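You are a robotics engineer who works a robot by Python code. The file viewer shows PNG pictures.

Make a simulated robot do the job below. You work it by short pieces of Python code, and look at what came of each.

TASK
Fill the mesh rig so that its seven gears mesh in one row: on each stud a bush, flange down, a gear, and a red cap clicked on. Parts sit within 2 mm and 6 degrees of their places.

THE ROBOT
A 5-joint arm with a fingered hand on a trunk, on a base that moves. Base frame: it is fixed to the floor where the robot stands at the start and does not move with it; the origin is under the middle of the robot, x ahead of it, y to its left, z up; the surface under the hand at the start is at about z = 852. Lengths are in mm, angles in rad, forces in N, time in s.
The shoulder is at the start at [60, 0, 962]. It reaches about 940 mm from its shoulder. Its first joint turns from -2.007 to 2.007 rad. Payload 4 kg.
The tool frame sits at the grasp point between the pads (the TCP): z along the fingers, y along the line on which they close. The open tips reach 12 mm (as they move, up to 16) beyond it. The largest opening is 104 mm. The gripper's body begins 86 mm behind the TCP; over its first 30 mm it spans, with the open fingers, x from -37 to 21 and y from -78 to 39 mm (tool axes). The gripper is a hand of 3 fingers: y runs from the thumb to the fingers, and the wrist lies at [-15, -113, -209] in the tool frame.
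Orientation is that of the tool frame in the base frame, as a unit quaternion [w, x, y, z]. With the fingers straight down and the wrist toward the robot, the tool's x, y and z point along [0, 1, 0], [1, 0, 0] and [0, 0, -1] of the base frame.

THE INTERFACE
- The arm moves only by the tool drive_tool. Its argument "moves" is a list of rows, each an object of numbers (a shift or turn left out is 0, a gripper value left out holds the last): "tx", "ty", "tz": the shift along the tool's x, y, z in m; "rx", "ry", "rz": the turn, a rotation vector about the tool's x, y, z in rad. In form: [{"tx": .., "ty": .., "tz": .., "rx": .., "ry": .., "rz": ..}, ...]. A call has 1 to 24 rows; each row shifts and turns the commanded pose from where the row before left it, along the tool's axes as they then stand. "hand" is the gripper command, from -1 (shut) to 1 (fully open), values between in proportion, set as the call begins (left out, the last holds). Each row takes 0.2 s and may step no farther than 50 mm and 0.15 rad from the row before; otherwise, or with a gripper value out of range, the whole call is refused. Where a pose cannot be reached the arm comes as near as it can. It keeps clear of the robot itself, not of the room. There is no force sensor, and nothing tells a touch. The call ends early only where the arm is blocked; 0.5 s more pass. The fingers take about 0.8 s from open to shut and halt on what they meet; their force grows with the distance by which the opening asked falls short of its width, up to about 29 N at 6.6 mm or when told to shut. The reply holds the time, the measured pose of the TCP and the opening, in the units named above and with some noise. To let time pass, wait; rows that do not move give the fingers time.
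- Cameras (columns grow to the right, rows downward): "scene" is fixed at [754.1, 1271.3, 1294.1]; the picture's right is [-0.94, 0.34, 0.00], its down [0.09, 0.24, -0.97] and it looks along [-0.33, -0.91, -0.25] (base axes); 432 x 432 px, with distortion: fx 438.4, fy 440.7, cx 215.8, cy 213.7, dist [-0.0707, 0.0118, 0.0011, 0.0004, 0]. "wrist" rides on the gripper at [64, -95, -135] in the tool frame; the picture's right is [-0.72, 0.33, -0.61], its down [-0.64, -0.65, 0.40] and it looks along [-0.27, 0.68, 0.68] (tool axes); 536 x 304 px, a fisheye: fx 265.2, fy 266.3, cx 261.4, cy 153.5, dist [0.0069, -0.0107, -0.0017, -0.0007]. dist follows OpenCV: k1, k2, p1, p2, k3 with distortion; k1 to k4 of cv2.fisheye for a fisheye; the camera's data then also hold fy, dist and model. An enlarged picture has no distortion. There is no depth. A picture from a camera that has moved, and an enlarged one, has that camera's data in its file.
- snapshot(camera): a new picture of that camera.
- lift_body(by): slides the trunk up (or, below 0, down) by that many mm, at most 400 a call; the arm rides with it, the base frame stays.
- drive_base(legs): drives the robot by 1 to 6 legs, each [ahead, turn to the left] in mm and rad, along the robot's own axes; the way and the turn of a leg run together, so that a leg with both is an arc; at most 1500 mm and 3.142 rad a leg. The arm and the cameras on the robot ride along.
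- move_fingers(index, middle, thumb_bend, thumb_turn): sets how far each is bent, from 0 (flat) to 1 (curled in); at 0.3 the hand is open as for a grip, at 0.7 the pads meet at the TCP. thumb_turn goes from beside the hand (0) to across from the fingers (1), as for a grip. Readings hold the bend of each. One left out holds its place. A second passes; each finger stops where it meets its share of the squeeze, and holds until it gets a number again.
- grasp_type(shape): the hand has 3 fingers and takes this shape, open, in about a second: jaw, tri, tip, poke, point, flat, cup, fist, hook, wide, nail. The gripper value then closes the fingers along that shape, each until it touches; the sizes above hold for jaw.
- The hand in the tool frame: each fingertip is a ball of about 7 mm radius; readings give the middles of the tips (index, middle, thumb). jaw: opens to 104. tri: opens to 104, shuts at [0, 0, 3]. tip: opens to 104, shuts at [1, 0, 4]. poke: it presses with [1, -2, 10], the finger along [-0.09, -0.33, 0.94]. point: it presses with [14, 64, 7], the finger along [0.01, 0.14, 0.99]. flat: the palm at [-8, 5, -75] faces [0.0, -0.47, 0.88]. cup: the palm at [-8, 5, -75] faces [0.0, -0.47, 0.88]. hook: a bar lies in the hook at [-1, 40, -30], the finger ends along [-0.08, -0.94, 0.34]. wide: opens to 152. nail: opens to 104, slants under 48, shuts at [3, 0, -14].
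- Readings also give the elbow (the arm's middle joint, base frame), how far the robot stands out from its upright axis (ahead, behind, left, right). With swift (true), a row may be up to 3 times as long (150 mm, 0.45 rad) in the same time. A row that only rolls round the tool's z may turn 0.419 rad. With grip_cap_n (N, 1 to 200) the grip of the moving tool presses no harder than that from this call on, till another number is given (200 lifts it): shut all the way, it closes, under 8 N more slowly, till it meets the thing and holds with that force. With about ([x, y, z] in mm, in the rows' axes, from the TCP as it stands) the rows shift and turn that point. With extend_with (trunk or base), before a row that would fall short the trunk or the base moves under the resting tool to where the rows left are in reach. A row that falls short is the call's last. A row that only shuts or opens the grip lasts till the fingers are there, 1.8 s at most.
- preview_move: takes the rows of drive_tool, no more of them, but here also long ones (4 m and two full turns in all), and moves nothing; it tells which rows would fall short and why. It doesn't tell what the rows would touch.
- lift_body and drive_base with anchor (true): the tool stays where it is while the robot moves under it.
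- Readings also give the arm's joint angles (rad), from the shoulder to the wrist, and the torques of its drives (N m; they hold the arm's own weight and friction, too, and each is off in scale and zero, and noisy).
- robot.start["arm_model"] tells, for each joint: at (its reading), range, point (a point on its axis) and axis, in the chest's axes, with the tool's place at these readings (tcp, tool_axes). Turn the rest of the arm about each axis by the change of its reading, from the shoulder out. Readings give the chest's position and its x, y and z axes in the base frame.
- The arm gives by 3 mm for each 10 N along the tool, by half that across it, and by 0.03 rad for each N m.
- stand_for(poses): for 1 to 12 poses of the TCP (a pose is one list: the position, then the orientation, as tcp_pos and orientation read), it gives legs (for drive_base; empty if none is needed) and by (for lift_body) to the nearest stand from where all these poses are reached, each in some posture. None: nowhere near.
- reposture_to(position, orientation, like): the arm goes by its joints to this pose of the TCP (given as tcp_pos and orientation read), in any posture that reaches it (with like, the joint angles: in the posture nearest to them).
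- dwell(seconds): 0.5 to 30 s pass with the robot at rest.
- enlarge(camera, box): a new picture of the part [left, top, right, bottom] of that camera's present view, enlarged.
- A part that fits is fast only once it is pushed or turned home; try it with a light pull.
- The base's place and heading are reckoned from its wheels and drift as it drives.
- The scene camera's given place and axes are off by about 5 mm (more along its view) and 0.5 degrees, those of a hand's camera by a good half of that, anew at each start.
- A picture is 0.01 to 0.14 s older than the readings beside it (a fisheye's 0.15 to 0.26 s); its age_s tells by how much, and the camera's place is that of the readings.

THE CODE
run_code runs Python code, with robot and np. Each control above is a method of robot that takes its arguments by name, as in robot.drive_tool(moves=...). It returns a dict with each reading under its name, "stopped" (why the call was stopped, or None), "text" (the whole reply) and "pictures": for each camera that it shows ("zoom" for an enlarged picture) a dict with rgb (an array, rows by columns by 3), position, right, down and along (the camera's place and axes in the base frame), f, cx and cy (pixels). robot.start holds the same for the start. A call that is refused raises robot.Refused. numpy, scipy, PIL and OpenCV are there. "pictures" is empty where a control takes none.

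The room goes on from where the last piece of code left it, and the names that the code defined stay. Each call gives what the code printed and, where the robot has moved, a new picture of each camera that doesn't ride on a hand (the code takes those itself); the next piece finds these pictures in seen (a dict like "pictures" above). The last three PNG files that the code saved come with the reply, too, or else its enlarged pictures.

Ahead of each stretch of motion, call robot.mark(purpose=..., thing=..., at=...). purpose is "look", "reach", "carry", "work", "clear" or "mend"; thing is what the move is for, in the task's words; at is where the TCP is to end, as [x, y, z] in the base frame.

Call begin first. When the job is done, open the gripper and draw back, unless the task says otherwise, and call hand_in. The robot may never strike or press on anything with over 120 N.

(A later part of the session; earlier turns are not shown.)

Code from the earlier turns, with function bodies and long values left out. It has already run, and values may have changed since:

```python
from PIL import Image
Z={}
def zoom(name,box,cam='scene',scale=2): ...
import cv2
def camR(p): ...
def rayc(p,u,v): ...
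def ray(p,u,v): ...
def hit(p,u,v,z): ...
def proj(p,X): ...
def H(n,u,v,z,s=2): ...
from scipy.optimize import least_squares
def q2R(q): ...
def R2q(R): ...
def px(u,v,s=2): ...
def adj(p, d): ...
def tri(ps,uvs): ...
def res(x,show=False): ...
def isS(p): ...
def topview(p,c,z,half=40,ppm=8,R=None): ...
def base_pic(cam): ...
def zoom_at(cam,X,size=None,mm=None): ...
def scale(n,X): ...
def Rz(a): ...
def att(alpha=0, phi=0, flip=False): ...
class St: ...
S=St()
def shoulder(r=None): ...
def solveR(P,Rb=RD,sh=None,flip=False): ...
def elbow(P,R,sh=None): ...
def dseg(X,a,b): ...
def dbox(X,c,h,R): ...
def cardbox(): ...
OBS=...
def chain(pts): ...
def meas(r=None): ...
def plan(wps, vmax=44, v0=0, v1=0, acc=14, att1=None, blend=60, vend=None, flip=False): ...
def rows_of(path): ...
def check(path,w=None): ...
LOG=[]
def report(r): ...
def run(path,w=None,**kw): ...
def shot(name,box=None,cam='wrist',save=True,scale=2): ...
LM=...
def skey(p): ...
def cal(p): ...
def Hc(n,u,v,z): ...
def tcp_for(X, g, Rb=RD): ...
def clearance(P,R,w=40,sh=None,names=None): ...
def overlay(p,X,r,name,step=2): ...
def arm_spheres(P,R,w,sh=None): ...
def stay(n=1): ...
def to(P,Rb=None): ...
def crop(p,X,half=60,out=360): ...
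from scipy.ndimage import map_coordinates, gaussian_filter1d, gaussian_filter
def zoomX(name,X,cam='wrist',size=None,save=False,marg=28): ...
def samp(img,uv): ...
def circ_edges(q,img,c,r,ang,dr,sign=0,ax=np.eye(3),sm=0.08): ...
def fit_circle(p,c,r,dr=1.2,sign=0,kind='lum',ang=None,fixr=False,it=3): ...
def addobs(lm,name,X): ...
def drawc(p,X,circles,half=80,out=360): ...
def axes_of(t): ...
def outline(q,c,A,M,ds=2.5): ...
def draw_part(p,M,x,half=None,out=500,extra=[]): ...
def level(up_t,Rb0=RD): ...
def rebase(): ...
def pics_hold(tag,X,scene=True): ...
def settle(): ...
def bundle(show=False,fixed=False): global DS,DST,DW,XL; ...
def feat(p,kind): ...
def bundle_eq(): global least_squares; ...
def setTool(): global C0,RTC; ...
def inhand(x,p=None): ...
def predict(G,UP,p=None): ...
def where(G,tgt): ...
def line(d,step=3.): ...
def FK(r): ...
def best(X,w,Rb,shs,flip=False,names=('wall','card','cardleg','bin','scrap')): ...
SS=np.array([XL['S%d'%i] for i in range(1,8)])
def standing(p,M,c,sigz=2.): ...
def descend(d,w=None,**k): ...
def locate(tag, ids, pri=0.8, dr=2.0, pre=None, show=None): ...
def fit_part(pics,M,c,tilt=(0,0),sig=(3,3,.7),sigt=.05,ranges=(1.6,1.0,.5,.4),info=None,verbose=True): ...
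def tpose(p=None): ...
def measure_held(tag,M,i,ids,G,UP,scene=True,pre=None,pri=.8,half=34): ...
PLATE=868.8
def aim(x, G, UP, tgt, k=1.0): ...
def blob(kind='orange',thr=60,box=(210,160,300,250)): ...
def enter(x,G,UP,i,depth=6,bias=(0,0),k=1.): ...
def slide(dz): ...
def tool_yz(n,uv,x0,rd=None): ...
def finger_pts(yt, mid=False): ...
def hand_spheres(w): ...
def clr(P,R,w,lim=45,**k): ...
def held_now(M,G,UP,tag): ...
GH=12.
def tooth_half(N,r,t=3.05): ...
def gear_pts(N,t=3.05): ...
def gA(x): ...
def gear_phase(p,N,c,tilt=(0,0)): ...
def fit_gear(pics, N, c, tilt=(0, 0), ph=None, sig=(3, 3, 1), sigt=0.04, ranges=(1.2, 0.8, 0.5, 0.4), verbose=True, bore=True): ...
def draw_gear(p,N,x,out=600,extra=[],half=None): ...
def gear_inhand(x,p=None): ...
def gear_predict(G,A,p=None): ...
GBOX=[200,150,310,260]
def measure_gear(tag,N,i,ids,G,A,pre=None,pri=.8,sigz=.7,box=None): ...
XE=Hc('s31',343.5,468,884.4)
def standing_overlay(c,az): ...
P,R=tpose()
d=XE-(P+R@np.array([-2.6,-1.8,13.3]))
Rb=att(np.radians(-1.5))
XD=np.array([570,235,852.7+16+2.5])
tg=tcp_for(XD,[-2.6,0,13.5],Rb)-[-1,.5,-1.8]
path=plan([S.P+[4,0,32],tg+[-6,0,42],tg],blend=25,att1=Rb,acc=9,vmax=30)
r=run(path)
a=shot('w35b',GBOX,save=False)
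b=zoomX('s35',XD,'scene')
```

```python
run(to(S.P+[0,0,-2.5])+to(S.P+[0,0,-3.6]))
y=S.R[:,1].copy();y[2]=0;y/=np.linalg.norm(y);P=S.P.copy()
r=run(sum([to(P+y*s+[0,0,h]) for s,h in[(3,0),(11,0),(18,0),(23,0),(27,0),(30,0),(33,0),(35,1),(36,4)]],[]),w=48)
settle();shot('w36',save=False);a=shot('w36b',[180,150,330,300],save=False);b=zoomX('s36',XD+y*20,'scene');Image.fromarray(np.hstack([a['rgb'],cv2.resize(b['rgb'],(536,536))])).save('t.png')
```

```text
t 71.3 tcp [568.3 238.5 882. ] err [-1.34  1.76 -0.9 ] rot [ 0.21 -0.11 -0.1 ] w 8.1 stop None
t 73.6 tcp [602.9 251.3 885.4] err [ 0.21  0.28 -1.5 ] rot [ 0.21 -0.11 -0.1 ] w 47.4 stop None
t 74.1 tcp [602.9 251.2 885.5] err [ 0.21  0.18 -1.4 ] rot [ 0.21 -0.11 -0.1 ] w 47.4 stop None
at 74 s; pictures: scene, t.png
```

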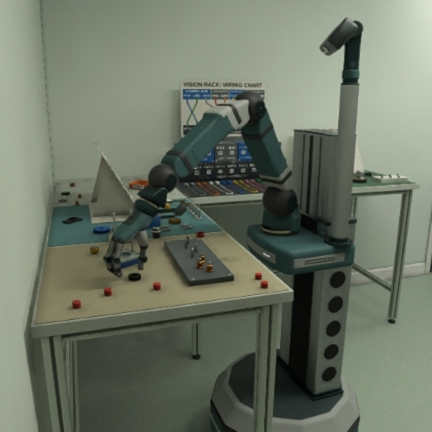

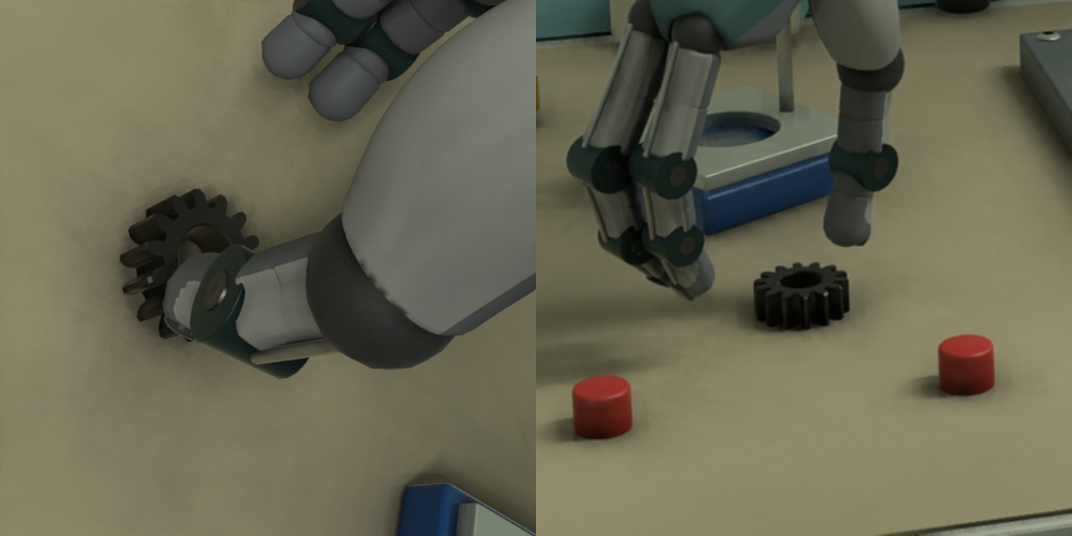

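```python
c=Hc('s36',(801-536)*864/536,279*864/536,864.7);print(c)
zoomX('w36c',c);xg=fit_gear([Z['w36c']],14,c,sig=(3,3,.8),sigt=.002,ranges=(2,1.2,.6,.4));g,_=gear_inhand(xg);print(g)
P,R=tpose();d=xg[:3]-(P+R@np.array([-2.6,-1.2,-1.2]));print(d)
Pn=S.P+d;path=plan([Pn+[0,0,16],Pn],blend=5,acc=6);print([p[0] for p in path])
r=run(path);print(r['joint torques'])
r=run(stay(1),w=0,grip_cap_n=8);S.w=26;print(r['bend'],r['fingertips'],r['joint torques'])
shot('w37',save=False);p=shot('w37b',GBOX,save=False);P,R=tpose(p)
x=fit_gear([p],14,P+R@[-2.6,-1.2,-.7],sig=(3,3,1.5));Gg,Ag=gear_inhand(x,p);print(Gg,Ag[:,2])
b=zoomX('s37',c,'scene');Image.fromarray(np.hstack([draw_gear(p,14,x,700,half=30),crop(b,c,80,700)])).save('t.png')
```

```text
[588.79 237.93 864.7 ]
gear [588.96 237.67 864.73] tilt [-0.    0.01] phase 8.34 teeth 14 n [74] of 174 grow -0.04 sd [0.42 0.11 0.6  0.11 0.11 0.19] cost 4.4
[ -6.04 -18.51  19.39]
[-13.97  -9.71 -21.11]
[array([600.06, 249.18, 885.93]), array([594.13, 245.06, 883.76]), array([588.72, 241.3 , 876.68]), array([588.72, 241.3 , 869.14]), array([588.72, 241.3 , 865.79])]
t 75.3 tcp [589.3 242.5 865.3] err [ 0.58  1.2  -0.49] rot [-0.01 -0.24  0.24] w 47.4 stop None
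[0.66, -15.24, 0.18, -5.31, 0.15, -0.49, 0.11]
t 76.8 tcp [589.1 242.4 865.2] err [ 0.38  1.1  -0.59] rot [-0.11 -0.18  0.24] w 23.8 stop None
[0.61, 0.62, 0.6, 1.0] [[6.0, 19.1, 4.1], [-11.1, 18.0, 3.2], [-0.4, -21.2, 2.6]] [0.19, -14.78, 0.18, -5.28, 0.19, -0.76, 0.12]
gear [588.21 239.58 864.01] tilt [-0.62 -0.8 ] phase 6.29 teeth 16 n [14] of 174 grow -0.07 sd [1.13 0.26 1.24 0.96 1.14 0.56] cost 1.8
[-2.31 -2.17 -0.88] [ 0.01  0.02 -1.  ]
at 77 s; pictures: scene, t.png
```

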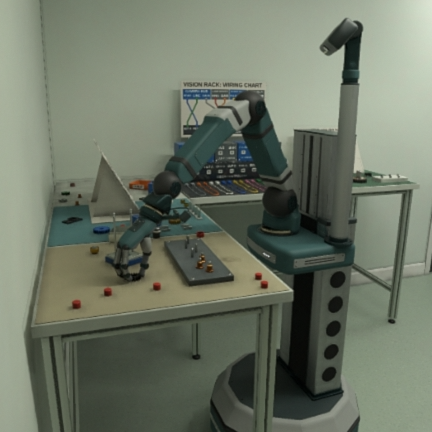

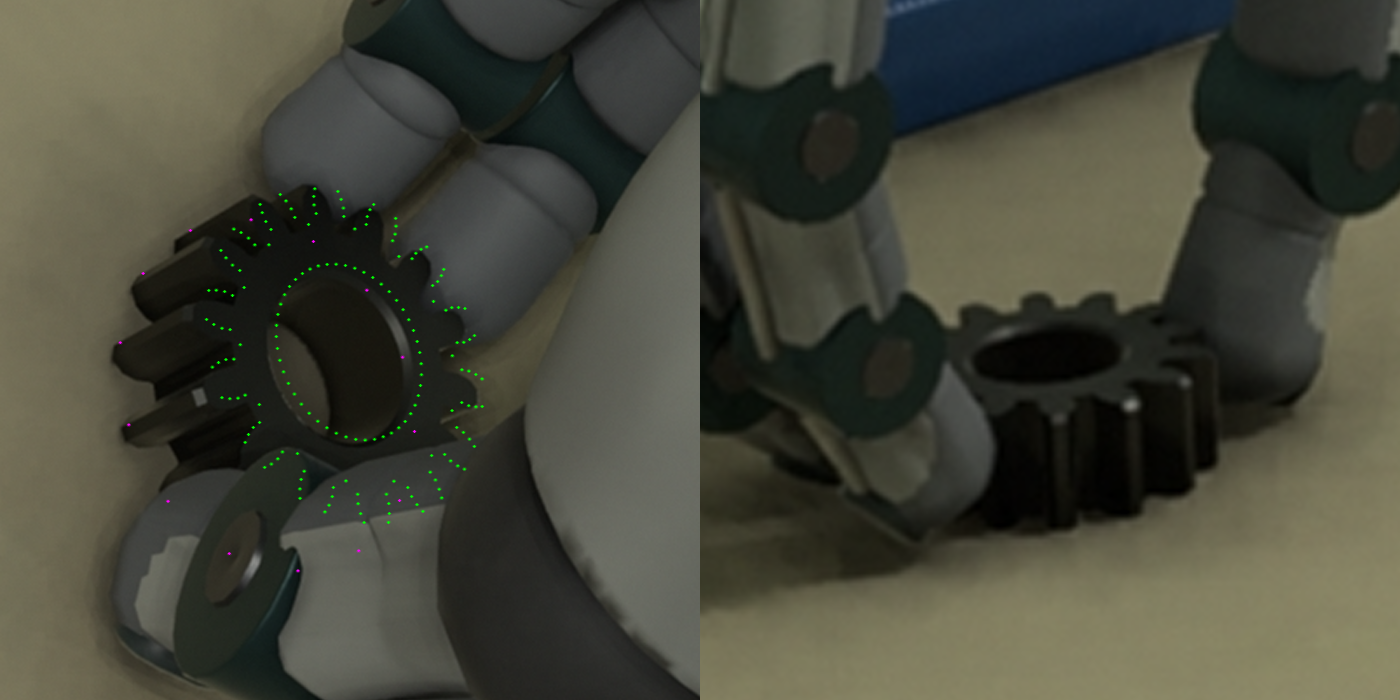

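```python
def logimg(p): return np.log(gaussian_filter(p['rgb'].astype(float),(.7,.7,0))+12)
def gear_search(p,N,c,tilt,rng=3.,bore=True):
    q=cal(p);A=axes_of(tilt);ppm=8;half=N+4+rng;n=int(2*half*ppm);g=np.arange(n)/ppm-half
    X=np.array(c)+np.stack([g[None,:]+0*g[:,None],g[:,None]+0*g[None,:],np.zeros((n,n))],-1).reshape(-1,3)@A.T
    im=samp(logimg(p),proj(q,X).reshape(n,n,2));gx=gaussian_filter(im,(1.1,1.1,0),order=(0,1,0));gy=gaussian_filter(im,(1.1,1.1,0),order=(1,0,0))
    xx,yy,xy=(gx*gx).sum(2),(gy*gy).sum(2),(gx*gy).sum(2);m=xx+yy+.02**2;c2=((xx-yy)/m).astype(np.float32);s2=(2*xy/m).astype(np.float32)
    L,Nn=gear_pts(N);best=(-1e9,);k=int(rng*ppm)
    if not bore: L,Nn=L[:-48],Nn[:-48]
    for ph in np.arange(0,2*np.pi/N,.25/N):
        Rr=Rz(ph);l=np.round(((L@Rr.T)[:,:2]+half)*ppm).astype(int);a=np.arctan2(*(Nn@Rr.T)[:,1::-1].T);sc=np.zeros((2*k+1,2*k+1),np.float32)
        for (u,v),aa in zip(l,a): sc+=np.cos(2*aa)*c2[v-k:v+k+1,u-k:u+k+1]+np.sin(2*aa)*s2[v-k:v+k+1,u-k:u+k+1]
        j=np.unravel_index(sc.argmax(),sc.shape)
        if sc[j]>best[0]: best=(float(sc[j]),ph,np.array(c)+A@np.array([(j[1]-k)/ppm,(j[0]-k)/ppm,0]))
    return best[2],best[1],best[0]/len(L)
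def fit_gear(pics,N,c,tilt=(0,0),sig=(3,3,1),sigt=.04,ranges=(.5,.35,.3),verbose=True,bore=True,rng=3.):
    c1,ph,score=gear_search(pics[0],N,c,tilt,rng,bore);x=np.r_[c1,tilt,ph];x0=np.r_[c,tilt];L0,N0=gear_pts(N)
    if not bore: L0,N0=L0[:-48],N0[:-48]
    IM=[logimg(p) for p in pics]
    for rg in ranges:
        dat=[];A=gA(x)
        for p,img in zip(pics,IM):
            q=cal(p);tt=np.arange(-rg-.3,rg+.301,.04);X=x[:3]+(L0[:,None,:]+N0[:,None,:]*tt[None,:,None])@A.T;uv=proj(q,X.reshape(-1,3)).reshape(len(L0),-1,2)
            g=np.linalg.norm(gaussian_filter1d(samp(img,uv),2,axis=1,order=1,mode='nearest'),axis=2)/.04;g[:,:7]=0;g[:,-7:]=0
            j=np.clip(g.argmax(1),7,len(tt)-8);i=np.arange(len(j));h,w=img.shape[:2]
            ok=(g[i,j]>.22)&(j>7)&(j<len(tt)-8)&(uv[i,j,0]>2)&(uv[i,j,0]<w-3)&(uv[i,j,1]>2)&(uv[i,j,1]<h-3)
            o=q['position'];dat.append((o,X[i,j][ok]-o,L0[ok],N0[ok]))
        def f(x):
            A=gA(x);r=[]
            for o,d,L,Nn in dat:
                ol=(o-x[:3])@A;dl=d@A;E=ol-dl*(ol[2]/dl[:,2])[:,None];r.append((np.sum((E-L)*Nn,1)-x[6])/.1)
            r=np.concatenate(r);r=np.sign(r)*np.sqrt(np.log1p(r*r))*.6
            return np.r_[r,(x[:3]-x0[:3])/sig,(x[3:5]-x0[3:5])/sigt,x[6]/.1]
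        s=least_squares(f,np.r_[x[:6],0],x_scale=[1,1,1,.05,.05,.05,1]);x=s.x[:6]
    if verbose: print('gear',x[:3],'tilt',x[3:5]*57.3,'phase',round(np.degrees(x[5])%(360/N),2),'score',round(score,2),'n',[len(d[2]) for d in dat],'of',len(L0),'grow',round(s.x[6],2),'sd',np.sqrt(np.diag(np.linalg.inv(s.jac.T@s.jac)))[:6]*[1,1,1,57.3,57.3,57.3],'cost',round(s.cost,1))
    return x
p=Z['w37b'];x=fit_gear([p],14,P+R@[-2.6,-1.2,-.7],sig=(3,3,1.5));Gg,Ag=gear_inhand(x,p);print(Gg,Ag[:,2])
x0=fit_gear([Z['w28b']],14,[718,186,865],sig=(3,3,3));x1=fit_gear([Z['w29b']],14,[717,186,865],sig=(3,3,3));print(gear_inhand(x1,Z['w29b'])[0])
Image.fromarray(draw_gear(p,14,x,700,half=30)).save('t.png')
def measure_gear(tag,N,i,ids,G,A,pre=None,pri=.8,sigz=.7,box=None):
    info,d=locate(tag,ids,pre=pre,pri=pri);p=shot('w'+tag+'b',box or [200-N+14,150-N+14,310+N-14,260+N-14],save=False);c,t,ph=gear_predict(G,A)
    x=fit_gear([p],N,c,t,sig=(3,3,sigz));g,a=gear_inhand(x);print('in hand',g,a[:,2],'turned',round((np.degrees(x[5]-ph)+180/N)%(360/N)-180/N,2),'offset of bottom',x[:3]-gA(x)[:,2]*GH-SS[i-1])
    s=zoomX('s'+tag,SS[i-1]+[0,0,10],'scene');ex=[(SS[i-1],4),(SS[i-1]-[0,0,8.9],7)]
    Image.fromarray(np.hstack([draw_gear(q,N,x,700,ex,half=N+16) for q in(p,s)])).save('t.png');return x,g,a
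```

```text
gear [587.37 239.6  863.59] tilt [-0.21 -0.24] phase 7.81 score 0.53 n [129] of 174 grow -0.07 sd [0.48 0.08 0.53 0.34 0.31 0.18] cost 16.8
[-1.96 -2.95 -0.48] [ 0.    0.03 -1.  ]
gear [717.52 186.5  866.11] tilt [0.01 0.45] phase 6.48 score 0.69 n [145] of 174 grow -0.02 sd [0.41 0.15 0.6  0.33 0.32 0.15] cost 13.5
gear [717.05 186.37 865.28] tilt [-0.36  0.26] phase 23.12 score 0.51 n [118] of 174 grow -0.03 sd [0.5  0.17 0.6  0.37 0.37 0.18] cost 14.2
[-2.16 -1.27  1.54]
at 77 s; pictures: t.png
```

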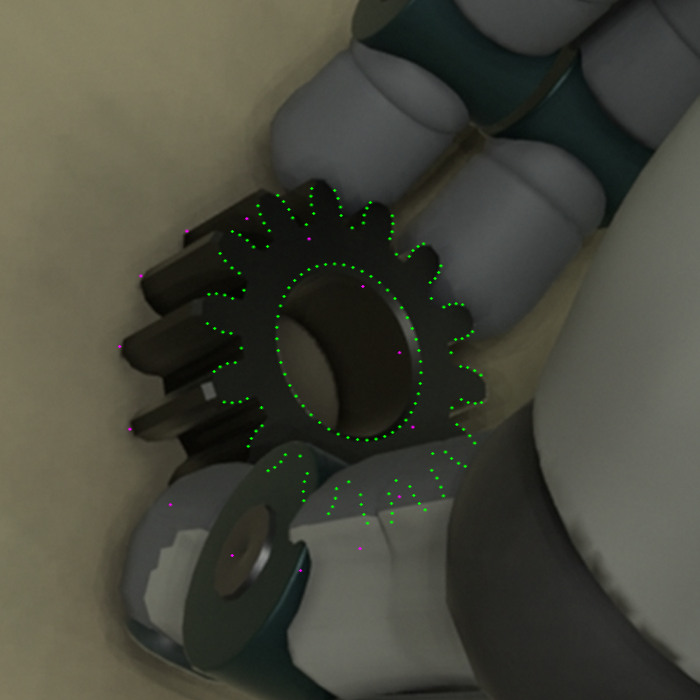

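```python
Rb=level(Ag[:,2],S.Rb);tg=tcp_for([*SS[1,:2],910.5],Gg,Rb)-[-.7,1.5,-1.2]
robot.mark(purpose='carry',thing='black gear',at=list(tg-[0,0,27]))
path=plan([S.P+[-4,0,66],tg+[6,0,22],tg],blend=[45,20],att1=Rb);print(len(path),check(path))
run(path);r=settle();print(r['fingertips'])
x,Gg,Ag=measure_gear('38',14,2,[1,3,4],Gg,Ag)
```

```text
8 {'rig': 13}
t 78.9 tcp [425.9 257.4 908. ] err [ 0.4   0.76 -3.3 ] rot [ 0.02 -0.09  0.08] w 23.0 stop None
t 79.4 tcp [425.8 257.7 908.3] err [ 0.3   1.06 -3.  ] rot [ 0.18 -0.04  0.09] w 22.9 stop None
[[6.5, 18.2, 4.2], [-11.1, 18.0, 3.2], [-1.2, -20.9, 2.7]]
 stud 1 [0.82 1.87 0.  ] 4.01 0.03 True
 stud 3 [1.03 1.97 0.  ] 4.01 0.03 True
 stud 4 [1.02 2.02 0.  ] 4.01 0.03 True
 camera shift [-1.04 -1.91  0.13]
gear [425.09 254.41 909.08] tilt [-0.15 -0.28] phase 17.95 score 0.57 n [125] of 174 grow -0.04 sd [0.41 0.03 0.44 0.34 0.32 0.18] cost 16.9
in hand [-2.51 -1.86 -1.2 ] [ 0.01  0.03 -1.  ] turned 0.2 offset of bottom [ 1.76 -0.51  3.8 ]
at 79 s; pictures: scene, t.png
```

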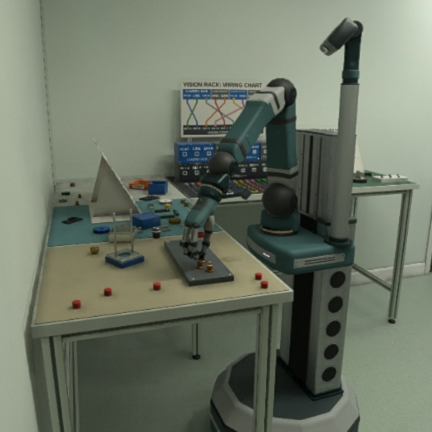

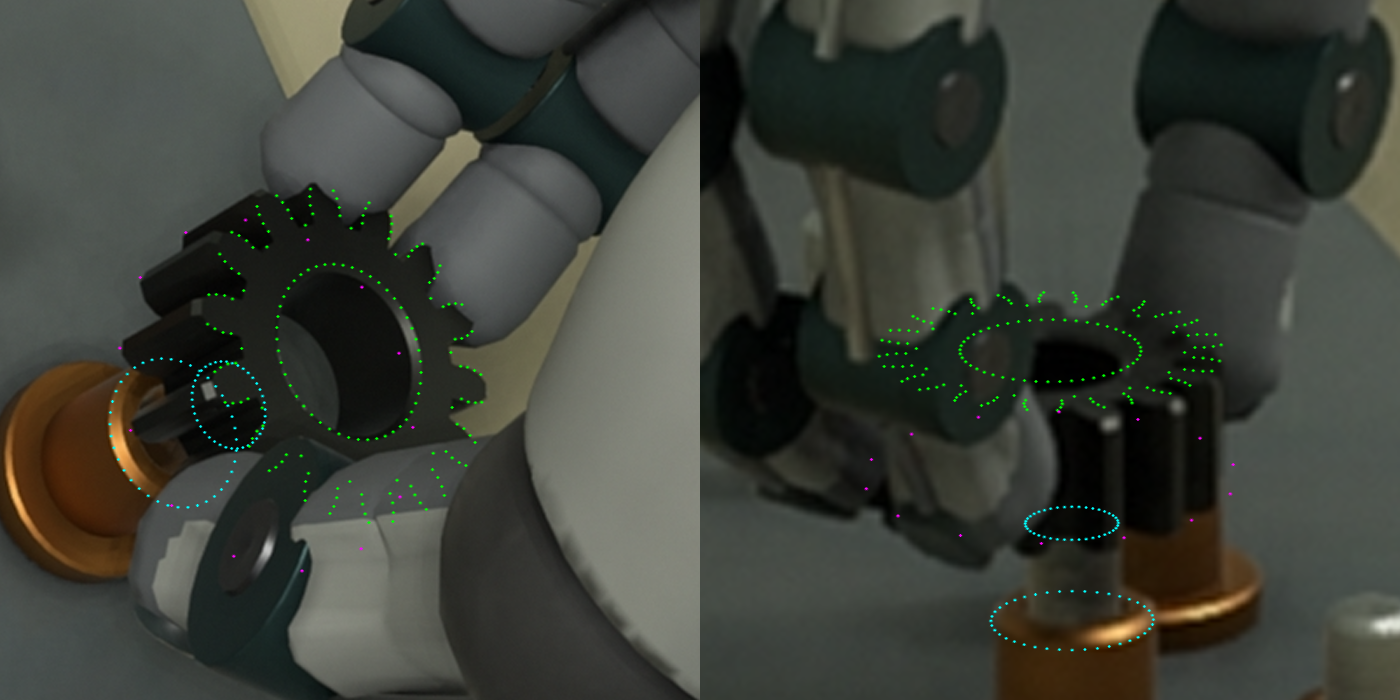

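```python
def scene_scan(ps,pw,N,x,rng=2.5):
    # slide the gear along the wrist ray; edge score in the scene picture
    q=cal(ps);im=logimg(ps);gx=gaussian_filter(im,(.6,.6,0),order=(0,1,0));gy=gaussian_filter(im,(.6,.6,0),order=(1,0,0))
    xx,yy,xy=(gx*gx).sum(2),(gy*gy).sum(2),(gx*gy).sum(2);m=xx+yy+.03**2;F=np.stack([(xx-yy)/m,2*xy/m],-1)
    v=x[:3]-cal(pw)['position'];v/=abs(v[2]);A=gA(x);L,Nn=gear_pts(N);T_=np.c_[-Nn[:,1],Nn[:,0],Nn[:,2]];o=(q['position']-x[:3])@A;o[2]=0;o/=np.linalg.norm(o)
    fr=(L[:-48]@o>N*.3)&(np.linalg.norm(L[:-48],axis=1)>N-.5);Ls=[L,L[:-48][fr]-[0,0,GH]];Ts=[T_,T_[:-48][fr]]
    for k in range(N):
        for s in(-1,1):
            a=2*np.pi*k/N+s*tooth_half(N,N+2.);e=np.array([np.cos(a),np.sin(a),0])
            if e@o>-.15: Ls.append(np.array([e*(N+2)-[0,0,z] for z in(2,4,6,8,10)]));Ts.append(np.tile([0,0,1.],(5,1)))
    L=np.vstack(Ls);T_=np.vstack(Ts);ds=np.arange(-rng,rng+.01,.1);sc=[]
    for d in ds:
        uv=proj(q,x[:3]+v*d+L@A.T);t=proj(q,x[:3]+v*d+(L+.2*T_)@A.T)-uv;a=np.arctan2(t[:,0],-t[:,1]);f=samp(F,uv);sc.append(np.mean(np.cos(2*a)*f[:,0]+np.sin(2*a)*f[:,1]))
    sc=np.array(sc);j=sc.argmax();print('scene scan: lower by',round(ds[j],2),np.round(sc[::3],2));y=x.copy();y[:3]+=v*ds[j];return y
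x=scene_scan(Z['s38'],Z['w38b'],14,x);Gg,Ag=gear_inhand(x);print(Gg,x[:3]-gA(x)[:,2]*GH-SS[1])
ex=[(SS[1],4),(SS[1]-[0,0,8.9],7)];Image.fromarray(draw_gear(Z['s38'],14,x,800,ex,half=24)).save('t.png')
```

```text
scene scan: lower by 1.0 [-0.02 -0.03 -0.02  0.01  0.06  0.04  0.01  0.03  0.1   0.13  0.19  0.28  0.3   0.26  0.25  0.21  0.15]
[-3.01 -1.12 -0.18] [ 2.67 -0.5   2.8 ]
at 79 s; pictures: t.png
```

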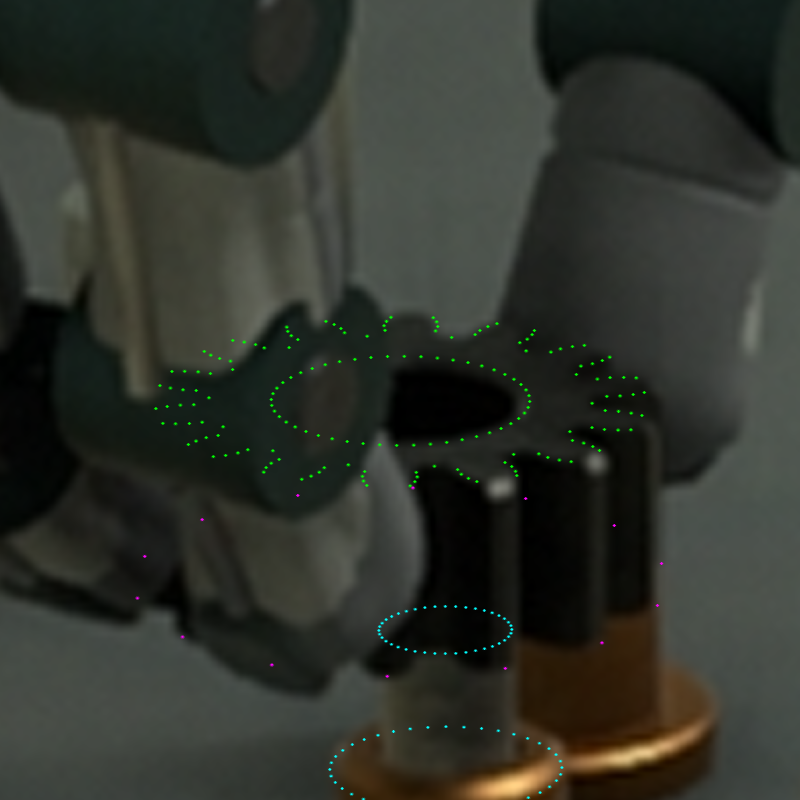

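```python
BT=PLATE+16.5
def gear_enter(G,A,i,depth=4.5,bias=(0,0),k=1.):
    Gb=G-A[:,2]*GH;P1,Rb=aim(None,Gb,A[:,2],[SS[i-1,0]+bias[0],SS[i-1,1]+bias[1],BT],k);dz=S.P[2]-P1[2];path=[]
    hs=([dz*.65] if dz>7 else [])+[h for h in(3.,1.,-.7,-2.5) if h<dz-.5 and h>-depth+.5]+[-depth]
    for h in hs: path+=to(P1+[0,0,h],Rb)
    return run(path)
def gear_now(N,G,A,tag):
    shot('w'+tag,save=False);p=shot('w'+tag+'b',[200-N+14,150-N+14,310+N-14,260+N-14],save=False);c,t,ph=gear_predict(G,A,p)
    x=fit_gear([p],N,c,t,sig=(3,3,.3),sigt=.06);g,a=gear_inhand(x,p);print('slip',g-G,'tilt change',np.degrees(a[:2,2]-A[:2,2]));return x,g,a
gear_enter(Gg,Ag,2);x2,g2,a2=gear_now(14,Gg,Ag,'39')
Image.fromarray(np.hstack([draw_gear(Z['w39b'],14,x2,600,half=30),crop(zoomX('s39',SS[1],'scene'),SS[1]-[0,0,6],70,600)])).save('t.png')
```

```text
t 80.8 tcp [422.5 258.8 893.4] err [-0.39  1.68 -2.64] rot [ 0.09 -0.22  0.23] w 23.7 stop None
gear [423.38 256.2  894.14] tilt [-0.98  0.88] phase 17.42 score 0.52 n [122] of 174 grow -0.03 sd [0.25 0.03 0.27 0.34 0.27 0.19] cost 16.6
slip [-0.02  0.5  -0.14] tilt change [0.1  1.36]
at 81 s; pictures: scene, t.png
```

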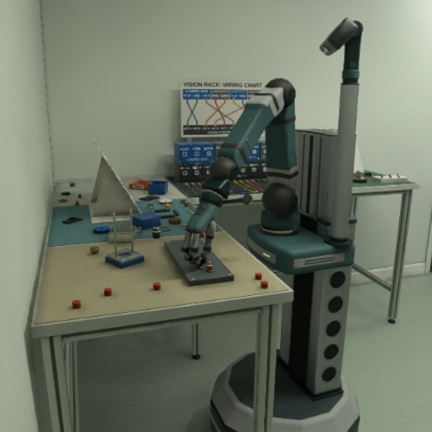

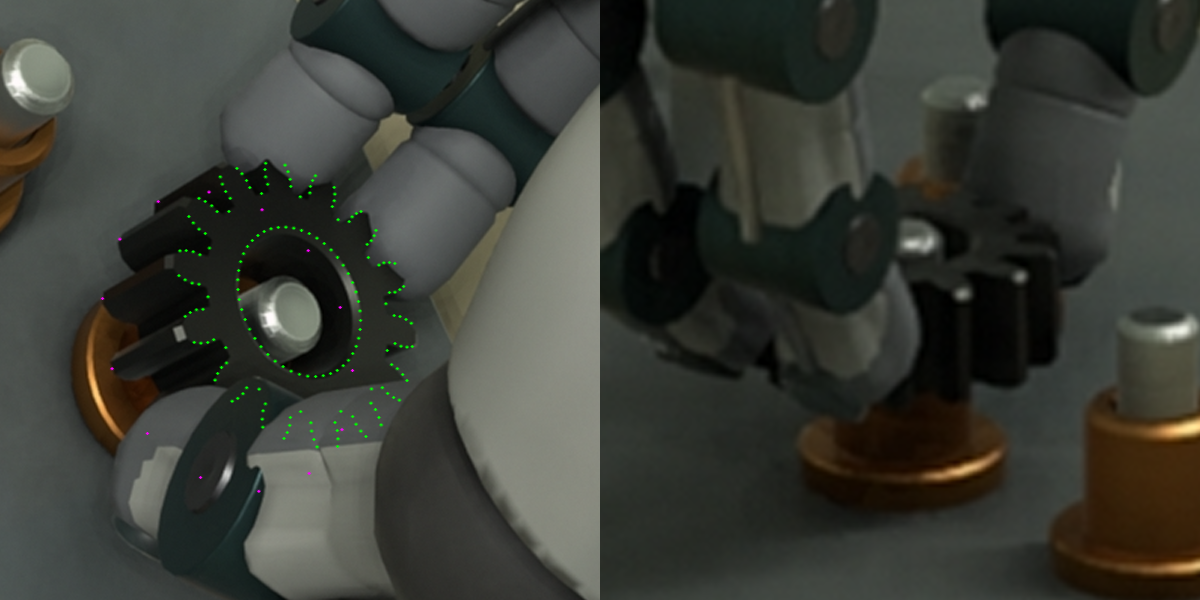

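```python
slide(8.3)
robot.mark(purpose='clear',thing='black gear',at=list(S.P+[0,0,40]))
r=run(stay(1),w=37);print(r['fingertips'])
info,d=locate('40',[1,2,3,4]);p=shot('w40b',GBOX,save=False)
GT_=PLATE+3+GH
xk=fit_gear([p],14,[*SS[1,:2],GT_],sig=(1,1,.5),sigt=.01);PH={2:xk[5]}
Image.fromarray(np.hstack([draw_gear(p,14,xk,600,half=30),draw_gear(zoomX('s40',SS[1],'scene'),14,xk,600,half=30)])).save('t.png')
NT={1:21,2:14,3:28,4:16,5:26,6:18,7:23}
def wrapd(a,N): return (a+180/N)%(360/N)-180/N
def need_phase(j,i,phi):
    # tooth phase (deg) gear j needs to mesh with gear i of phase phi (rad)
    b=np.arctan2(*(SS[j-1]-SS[i-1])[1::-1]);return np.degrees((b+np.pi)+np.pi/NT[j]-(phi-b)*NT[i]/NT[j])%(360/NT[j])
def yaw_at(X,sh,g=(-2.6,-1.2,0),Rb=None):
    Rb=att(np.radians(-1.5)) if Rb is None else Rb;P=np.array(X,float)
    for _ in range(3): R=solveR(P,Rb,sh);P=np.array(X)-R@np.array(g)
    return np.degrees(np.arctan2(R[1,1],R[0,1]))
TP={}
for nm,N in(('gold',21),('white',28)):
    o=[o for o in LM[nm] if o[0]=='g'][0];xx=fit_gear([Z['g']],N,Hc('g',o[1],o[2],864.5),sig=(3,3,.3),sigt=.003);TP[nm]=xx
for nm,j in(('gold',1),('white',3)):
    for dx in(-120,-80,-40,0,40,70):
        sh=shoulder()[0]+[dx,0,0];print(nm,dx,round(wrapd(np.degrees(TP[nm][5])+yaw_at(SS[j-1],sh)-yaw_at(TP[nm][:3],sh)-need_phase(j,2,PH[2]),NT[j]),1),end=' | ')
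    print()
```

```text
t 81.7 tcp [422.1 258.7 886.6] err [-0.79  1.58 -1.14] rot [ 0.09 -0.22  0.23] w 23.2 stop None
t 82.6 tcp [422.1 258.9 886.7] err [-0.79  1.78 -1.04] rot [ 0.09 -0.22  0.23] w 35.5 stop None
[[5.8, 25.2, 4.7], [-10.7, 26.1, 3.4], [-1.2, -26.9, 3.4]]
 stud 1 [1.32 0.18 0.  ] 4.0 0.04 True
 stud 2 [1.48 0.13 0.  ] 4.06 0.03 True
 stud 3 [1.61 0.12 0.  ] 4.05 0.04 True
 stud 4 [1.69 0.01 0.  ] 4.04 0.04 True
 camera shift [-1.3  -0.17 -0.24]
gear [423.42 255.41 883.83] tilt [ 0.29 -0.08] phase 17.52 score 0.61 n [132] of 174 grow 0.07 sd [0.32 0.03 0.36 0.26 0.23 0.14] cost 14.3
gear [ 363.64 -220.05  864.48] tilt [-0.03  0.03] phase 6.78 score 0.82 n [120] of 237 grow 0.1 sd [0.12 0.03 0.29 0.16 0.16 0.08] cost 17.4
gear [ 323.53 -521.08  864.5 ] tilt [-0.01 -0.  ] phase 0.72 score 0.26 n [39] of 300 grow 0.08 sd [0.15 0.2  0.3  0.15 0.16 0.1 ] cost 6.2
gold -120 1.7 | gold -80 6.5 | gold -40 -5.1 | gold 0 1.3 | gold 40 -8.4 | gold 70 -1.9 | 
white -120 -0.8 | white -80 4.1 | white -40 -3.3 | white 0 2.8 | white 40 -3.3 | white 70 2.3 |
at 83 s; pictures: scene, t.png
```

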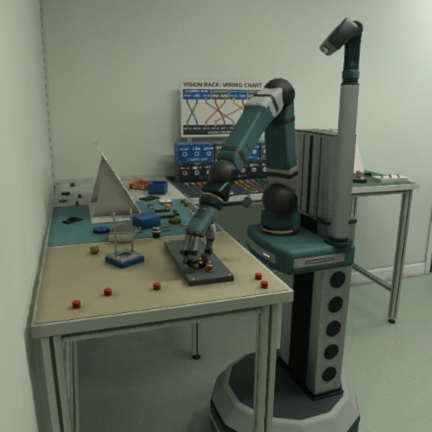

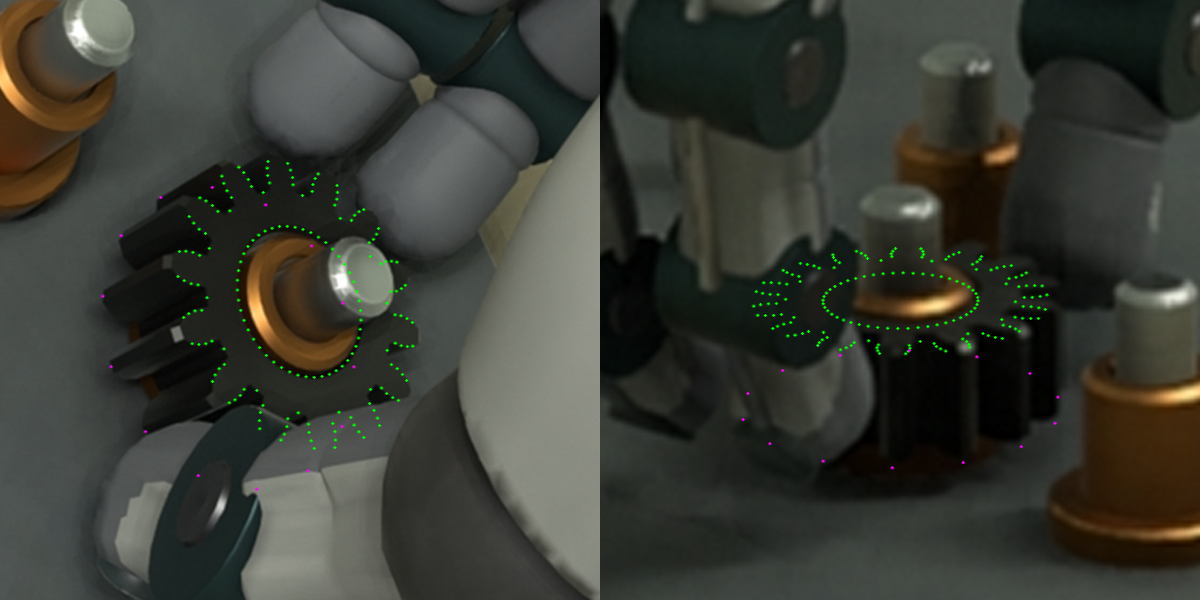

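```python
bc=np.array([Hc('g',*uv,887.5) for uv in[(417,517),(575,428),(608,538),(445,652)]]);print(bc)
e=bc[1]-bc[0];OBS['bluebox']=(lambda c,h,R:lambda X:dbox(X,c,h,R))([*bc.mean(0)[:2],870],(np.linalg.norm(e)/2+1,np.linalg.norm(bc[2]-bc[1])/2+1,18),Rz(np.arctan2(e[1],e[0])))
bars=[[Hc('g',*uv,860) for uv in b] for b in[[(390,412),(356,513)],[(462,405),(434,498)],[(378,637),(355,716)],[(278,668),(242,757)],[(315,845),(280,952)],[(188,903),(135,1030)],[(633,598),(614,718)],[(645,740),(730,690)],[(668,558),(742,533)],[(763,550),(757,648)]]]
print(np.array(bars)[:,:,:2].reshape(-1,4))
OBS['bars']=lambda X:np.min([dseg(X,a-[0,0,3],b-[0,0,3])-(4 if k<6 else 7) for k,(a,b) in enumerate(bars)],0)
RG=att(np.radians(-1.5));GGR=np.array([-2.6,-1.4,-1.2])
Pg=tcp_for(TP['gold'][:3],GGR,RG);tg=Pg+[0,0,30];print(clr(Pg,solveR(Pg,RG),58))
path=plan([S.P+[0,0,70],(400,-60,960),tg+[0,15,35],tg],blend=[40,100,25],att1=RG);print(len(path),check(path,58),check(path[:2],58))
```

```text
[[ 489.34 -172.84  887.5 ]
 [ 520.27 -241.21  887.5 ]
 [ 449.69 -270.34  887.5 ]
 [ 421.07 -199.63  887.5 ]]
[[ 548.13 -143.42  495.82 -143.1 ]
 [ 546.09 -176.58  494.34 -175.28]
 [ 432.07 -167.79  400.85 -167.62]
 [ 433.42 -133.39  402.65 -131.71]
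 [ 356.79 -166.52  325.61 -165.12]
 [ 358.61 -130.88  327.13 -128.58]
 [ 404.06 -293.6   345.83 -290.36]
 [ 327.01 -309.92  327.87 -363.5 ]
 [ 419.68 -314.01  418.29 -368.16]
 [ 401.63 -385.88  342.94 -382.68]]
{'bluebox': 21, 'bars': 18}
16 {'bluebox': 25, 'rig': 12, 'bars': 32} {'rig': 12}
at 83 s; pictures: none, as the robot has not moved
```

```python
robot.mark(purpose='reach',thing='gold gear',at=list(Pg))
run(path,w=58);settle()
def look_gear(tag,N,c,size=None):
    shot('w'+tag,save=False);p=zoomX('w'+tag+'b',c,size=size or int(60+2.4*N));x=fit_gear([p],N,c,sig=(3,3,.6),sigt=.002,rng=5);print('rel',gear_inhand(x)[0]);Image.fromarray(draw_gear(p,N,x,700,half=N+14)).save('t.png');return x
xg=look_gear('41',21,[363.6,-220,864.7])
```

```text
t 84.4 tcp [415.9 139.7 955.9] err [ 49.53 358.58  62.58] rot [ 0.51 -0.06 56.6 ] w 56.3 stop None
t 84.9 tcp [416.2 139.2 955.8] err [ 49.83 358.08  62.48] rot [ 0.36 -0.01 56.6 ] w 56.3 stop None
gear [ 363.09 -219.29  864.73] tilt [-0.01  0.01] phase 6.29 score 0.18 n [40] of 237 grow 0.03 sd [0.19 0.91 0.54 0.11 0.11 0.23] cost 4.8
rel [-323.85 -166.53   83.35]
at 85 s; pictures: scene, t.png
```

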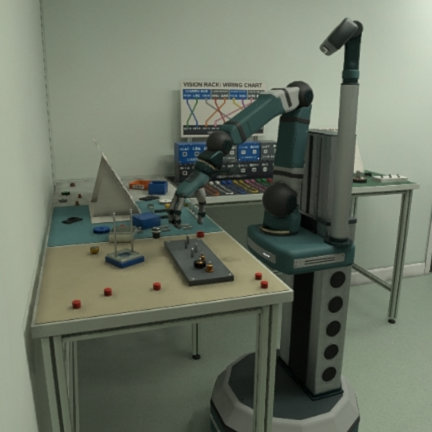

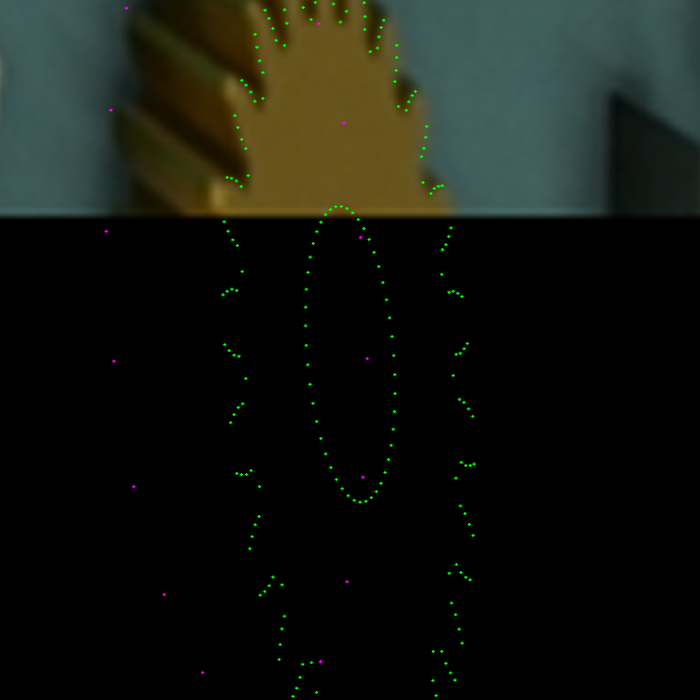

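```python
print(LOG[-2][2]['text'][:600]);print(LOG[-2][2].keys());print(S.r['joint angles'])
S.P,S.R=meas();S.Rb=RG
def preview(path):
    P,R=S.P,S.R;t=robot.preview_move(moves=rows_of(path[:24]))['text'];ok=t.startswith('every row is in reach')
    if not ok: print(t)
    return ok
path=plan([(470,-40,955),tg+[25,25,45],tg],blend=[120,30],att1=RG);print(len(path),check(path,58),preview(path),preview(path+to(Pg)))
```

```text
time_s: 84.4
tcp_pos: [415.9, 139.7, 955.9]
orientation: [0.004, 0.584, 0.812, 0.013]
width: 56.3
shape: jaw
bend: [0.48, 0.48, 0.48, 1.0]
fingertips: [[5.5, 36.0, 4.0], [-10.8, 36.4, 3.9], [0.0, -37.1, 3.0]]
joint angles: [-0.333, -0.311, 0.0, 2.374, 0.0, 0.407, 0.014]
joint torques: [0.68, -4.49, -0.46, -6.29, 0.1, -0.58, 0.11]
elbow: [-4.9, -21.8, 1296.8]
out of reach, approached as far as the arm can: row 6 (row 6: joint 2 at its end (1 is at the shoulder); short by 19.0 mm and 0.052 rad)
joints allow a turn about the tool's z of: [0.0, 0.0]
trunk travel left (down, up): [-475.0, 515.0]
ro
dict_keys(['stopped', 'text', 'time_s', 'tcp_pos', 'orientation', 'width', 'shape', 'bend', 'fingertips', 'joint angles', 'joint torques', 'elbow', 'out of reach, approached as far as the arm can', "joints allow a turn about the tool's z of", 'trunk travel left (down, up)', 'robot x, y, heading', 'stands out', 'chest position', 'chest axes', 'pictures'])
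[-0.332, -0.309, 0.0, 2.374, 0.0, 0.407, 0.012]
12 {'bluebox': 20, 'bars': 32} True True
at 85 s; pictures: scene
```

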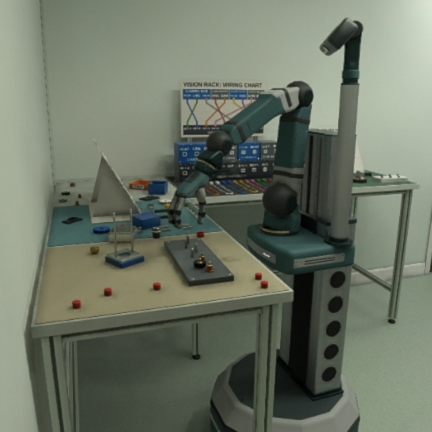

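```python
def run(path,w=None,pv=True,**kw):
    if pv and len(path)>3: assert preview(path)
    if w is not None: kw['hand']=float(np.clip(w/52-1,-1,1));S.w=w
    for i in range(0,len(path),24):
        ch=path[i:i+24];r=robot.drive_tool(moves=rows_of(ch),**kw);S.P,S.R,S.Rb=ch[-1];report(r);kw.pop('hand',None)
        if r['stopped'] or 'out of reach' in r['text']:
            print(r['text']);S.P,S.R=meas();raise RuntimeError('move cut short')
    return r
t=robot.preview_move(moves=rows_of(path))['text'];print(t,[path[-1][0]+path[-1][1]@np.array(f) for f in S.r['fingertips']])
run(path);settle()
xg=look_gear('42',21,[363.6,-220,864.7])
```

```text
every row is in reach
fingertips at the last pose, as now bent (base frame): [[395.0, -236.0, 890.0], [385.0, -250.0, 890.0], [334.0, -196.0, 889.0]] [array([ 398.19, -236.79,  890.26]), array([ 388.46, -249.87,  890.37]), array([ 337.22, -196.08,  889.35])]
t 87.8 tcp [ 363.9 -217.3  891.9] err [-2.47  1.58 -1.42] rot [ 0.09  0.01 -0.01] w 56.3 stop None
t 88.3 tcp [ 364.1 -217.7  892.1] err [-2.27  1.18 -1.22] rot [ 0.2   0.06 -0.01] w 56.3 stop None
gear [ 362.28 -221.35  864.21] tilt [-0.    0.01] phase 6.75 score 0.74 n [193] of 237 grow 0.06 sd [0.09 0.24 0.33 0.09 0.1  0.06] cost 20.5
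rel [-3.12 -1.5  27.47]
at 88 s; pictures: scene, t.png
```

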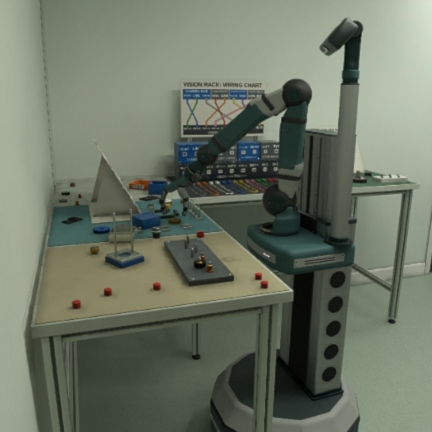

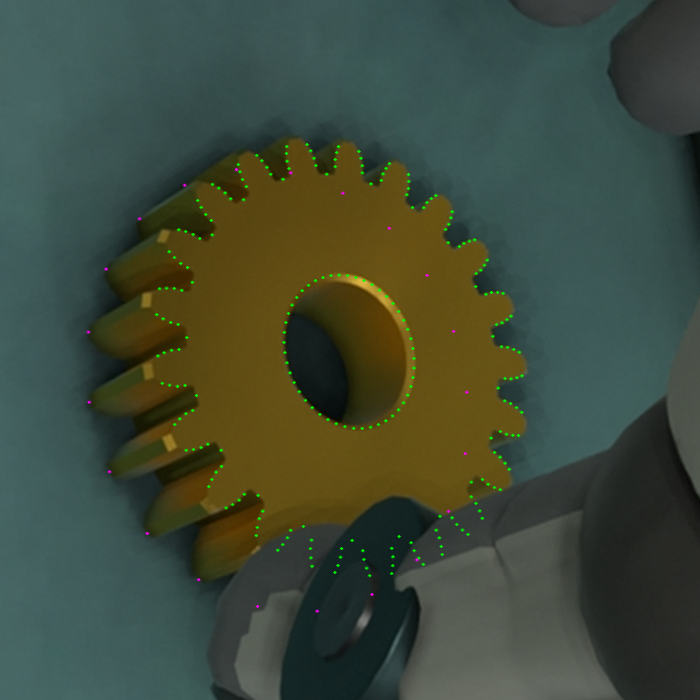

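```python
def grip_gear(tag,N,xg,cap=8,gt=(-2.6,-1.4,-1.5)):
    P,R=tpose();d=xg[:3]-(P+R@np.array(gt));print(d);descend(d)
    r=run(stay(1),w=0,grip_cap_n=cap);S.w=2*N-2;print(r['bend'],r['fingertips'])
    shot('w'+tag,save=False);p=shot('w'+tag+'b',[200-N+14,150-N+14,310+N-14,260+N-14],save=False);P,R=tpose(p)
    x=fit_gear([p],N,P+R@[-2.6,-1.4,-.5],sig=(3,3,1.));G,A=gear_inhand(x,p);print('in hand',G,A[:,2],'turned',wrapd(np.degrees(x[5]-xg[5]),N))
    Image.fromarray(draw_gear(p,N,x,700,half=N+14)).save('t.png');return x,G,A
def phase_at(j,G,A,sh=None,Rb=None):
    Rb=level(A[:,2],S.Rb) if Rb is None else Rb;P=SS[j-1].copy()
    for _ in range(3): R=solveR(P,Rb,sh);P=SS[j-1]-R@G
    M=R@A;return np.degrees(np.arctan2(M[1,0],M[0,0]))
x,Gg,Ag=grip_gear('43',21,xg)
for dx in(-80,-40,0,40): print(dx,wrapd(phase_at(1,Gg,Ag,shoulder()[0]+[dx,0,0])-need_phase(1,2,PH[2]),21))
```

```text
[  0.15  -0.76 -28.96]
t 89.7 tcp [ 364.1 -219.1  864.6] err [-2.42  0.55  0.24] rot [ 0.15  0.16 -0.05] w 57.0 stop None
t 91.0 tcp [ 363.9 -218.8  864.4] err [-2.62  0.85  0.04] rot [ 0.2   0.32 -0.05] w 39.8 stop None
[0.57, 0.56, 0.54, 1.0] [[6.0, 24.7, 4.7], [-11.3, 24.4, 4.1], [-0.5, -30.0, 3.3]]
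gear [ 360.41 -220.    864.25] tilt [-0.1   0.29] phase 6.5 score 0.64 n [174] of 237 grow 0.05 sd [0.1  0.29 0.35 0.18 0.18 0.09] cost 17.0
in hand [-2.27 -4.3  -0.74] [ 0.    0.02 -1.  ] turned -0.2455605077566485
-80 -4.899123425928979
-40 -2.3421108100853036
0 0.58573954192188
40 3.951193507151471
at 91 s; pictures: scene, t.png
```

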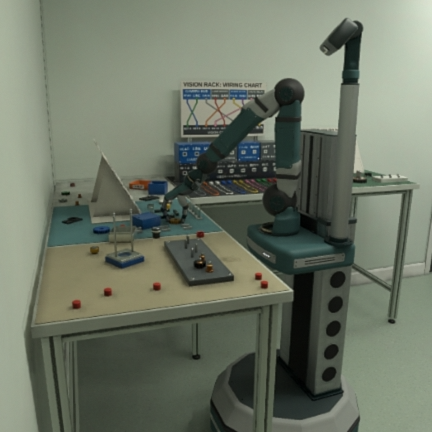

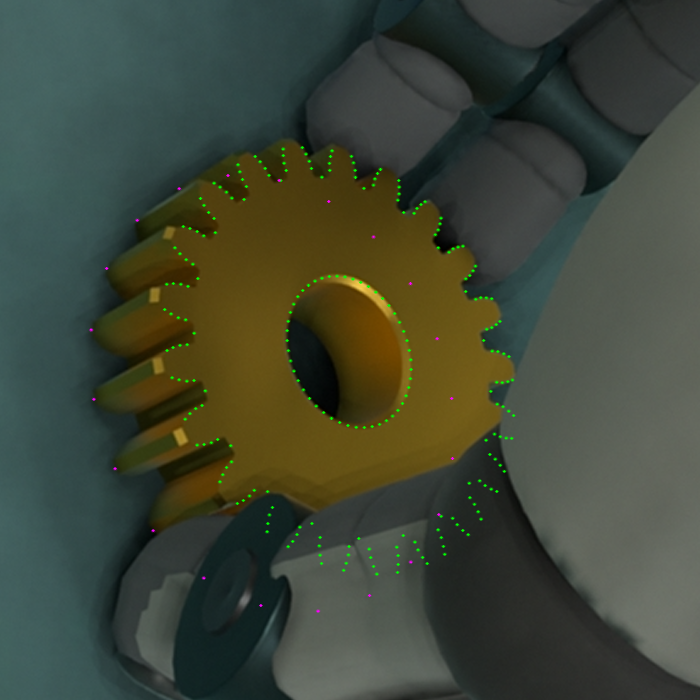

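```python
def measure_gear(tag,N,i,ids,G,A,pre=None,pri=.8,sigz=.5,nb=(),scene=True):
    info,d=locate(tag,ids,pre=pre,pri=pri);p=shot('w'+tag+'b',[200-N+14,150-N+14,310+N-14,260+N-14],save=False);c,t,ph=gear_predict(G,A)
    x=fit_gear([p],N,c,t,sig=(3,3,sigz));s=zoomX('s'+tag,SS[i-1]+[0,0,10],'scene')
    if scene: x=scene_scan(s,p,N,x,rng=2.)
    g,a=gear_inhand(x);print('in hand',g,a[:,2],'turned',round(wrapd(np.degrees(x[5]-ph),N),2),'offset of bottom',x[:3]-gA(x)[:,2]*GH-SS[i-1])
    for j in nb: print('mesh error to',j,round(wrapd(np.degrees(x[5])-need_phase(i,j,PH[j]),N),2),'deg')
    ex=[(SS[i-1],4),(SS[i-1]-[0,0,8.9],7)]
    Image.fromarray(np.hstack([draw_gear(q,N,x,700,ex,half=N+16) for q in(p,s)])).save('t.png');return x,g,a
Rb=level(Ag[:,2],S.Rb);tg=tcp_for([*SS[0,:2],911.5],Gg,Rb)-[-2,1.5,-2]
robot.mark(purpose='carry',thing='gold gear',at=list(tg-[0,0,27]))
path=plan([S.P+[8,0,68],(475,-30,935),(440,190,935),tg+[0,-4,20],tg],blend=[35,110,80,18],att1=Rb);print(len(path),check(path))
run(path);r=settle();print(r['fingertips'])
x,Gg,Ag=measure_gear('44',21,1,[2,3,4],Gg,Ag,nb=[2])
```

```text
17 {'bluebox': 23, 'lensK': 34, 'rig': 18, 'bars': 27}
t 94.9 tcp [410.5 289.3 913.3] err [-0.67  0.37  0.42] rot [ 0.18 -0.02 -0.11] w 37.4 stop None
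t 95.4 tcp [410.3 289.6 913.3] err [-0.87  0.67  0.42] rot [ 0.29 -0.07 -0.11] w 37.4 stop None
[[6.2, 23.6, 3.7], [-11.9, 25.8, 4.0], [0.2, -29.2, 3.1]]
 stud 2 [-0.36 -1.15  0.  ] 4.56 0.23 False
 stud 3 [0.52 1.   0.  ] 4.0 0.03 True
 stud 4 [0.58 1.05 0.  ] 4.03 0.04 True
 camera shift [-0.61 -0.96  0.09]
gear [409.91 283.22 913.21] tilt [2.3  0.17] phase 13.54 score 0.49 n [155] of 237 grow -0.0 sd [0.28 0.03 0.31 0.21 0.19 0.1 ] cost 17.0
scene scan: lower by 0.7 [ 0.01 -0.    0.01  0.01 -0.01  0.03  0.08  0.11  0.17  0.23  0.22  0.21  0.18  0.11]
in hand [-5.15 -3.02  0.  ] [-0.03  0.01 -1.  ] turned 0.41 offset of bottom [ 3.38 -2.25  7.24]
mesh error to 2 0.66 deg
at 95 s; pictures: scene, t.png
```

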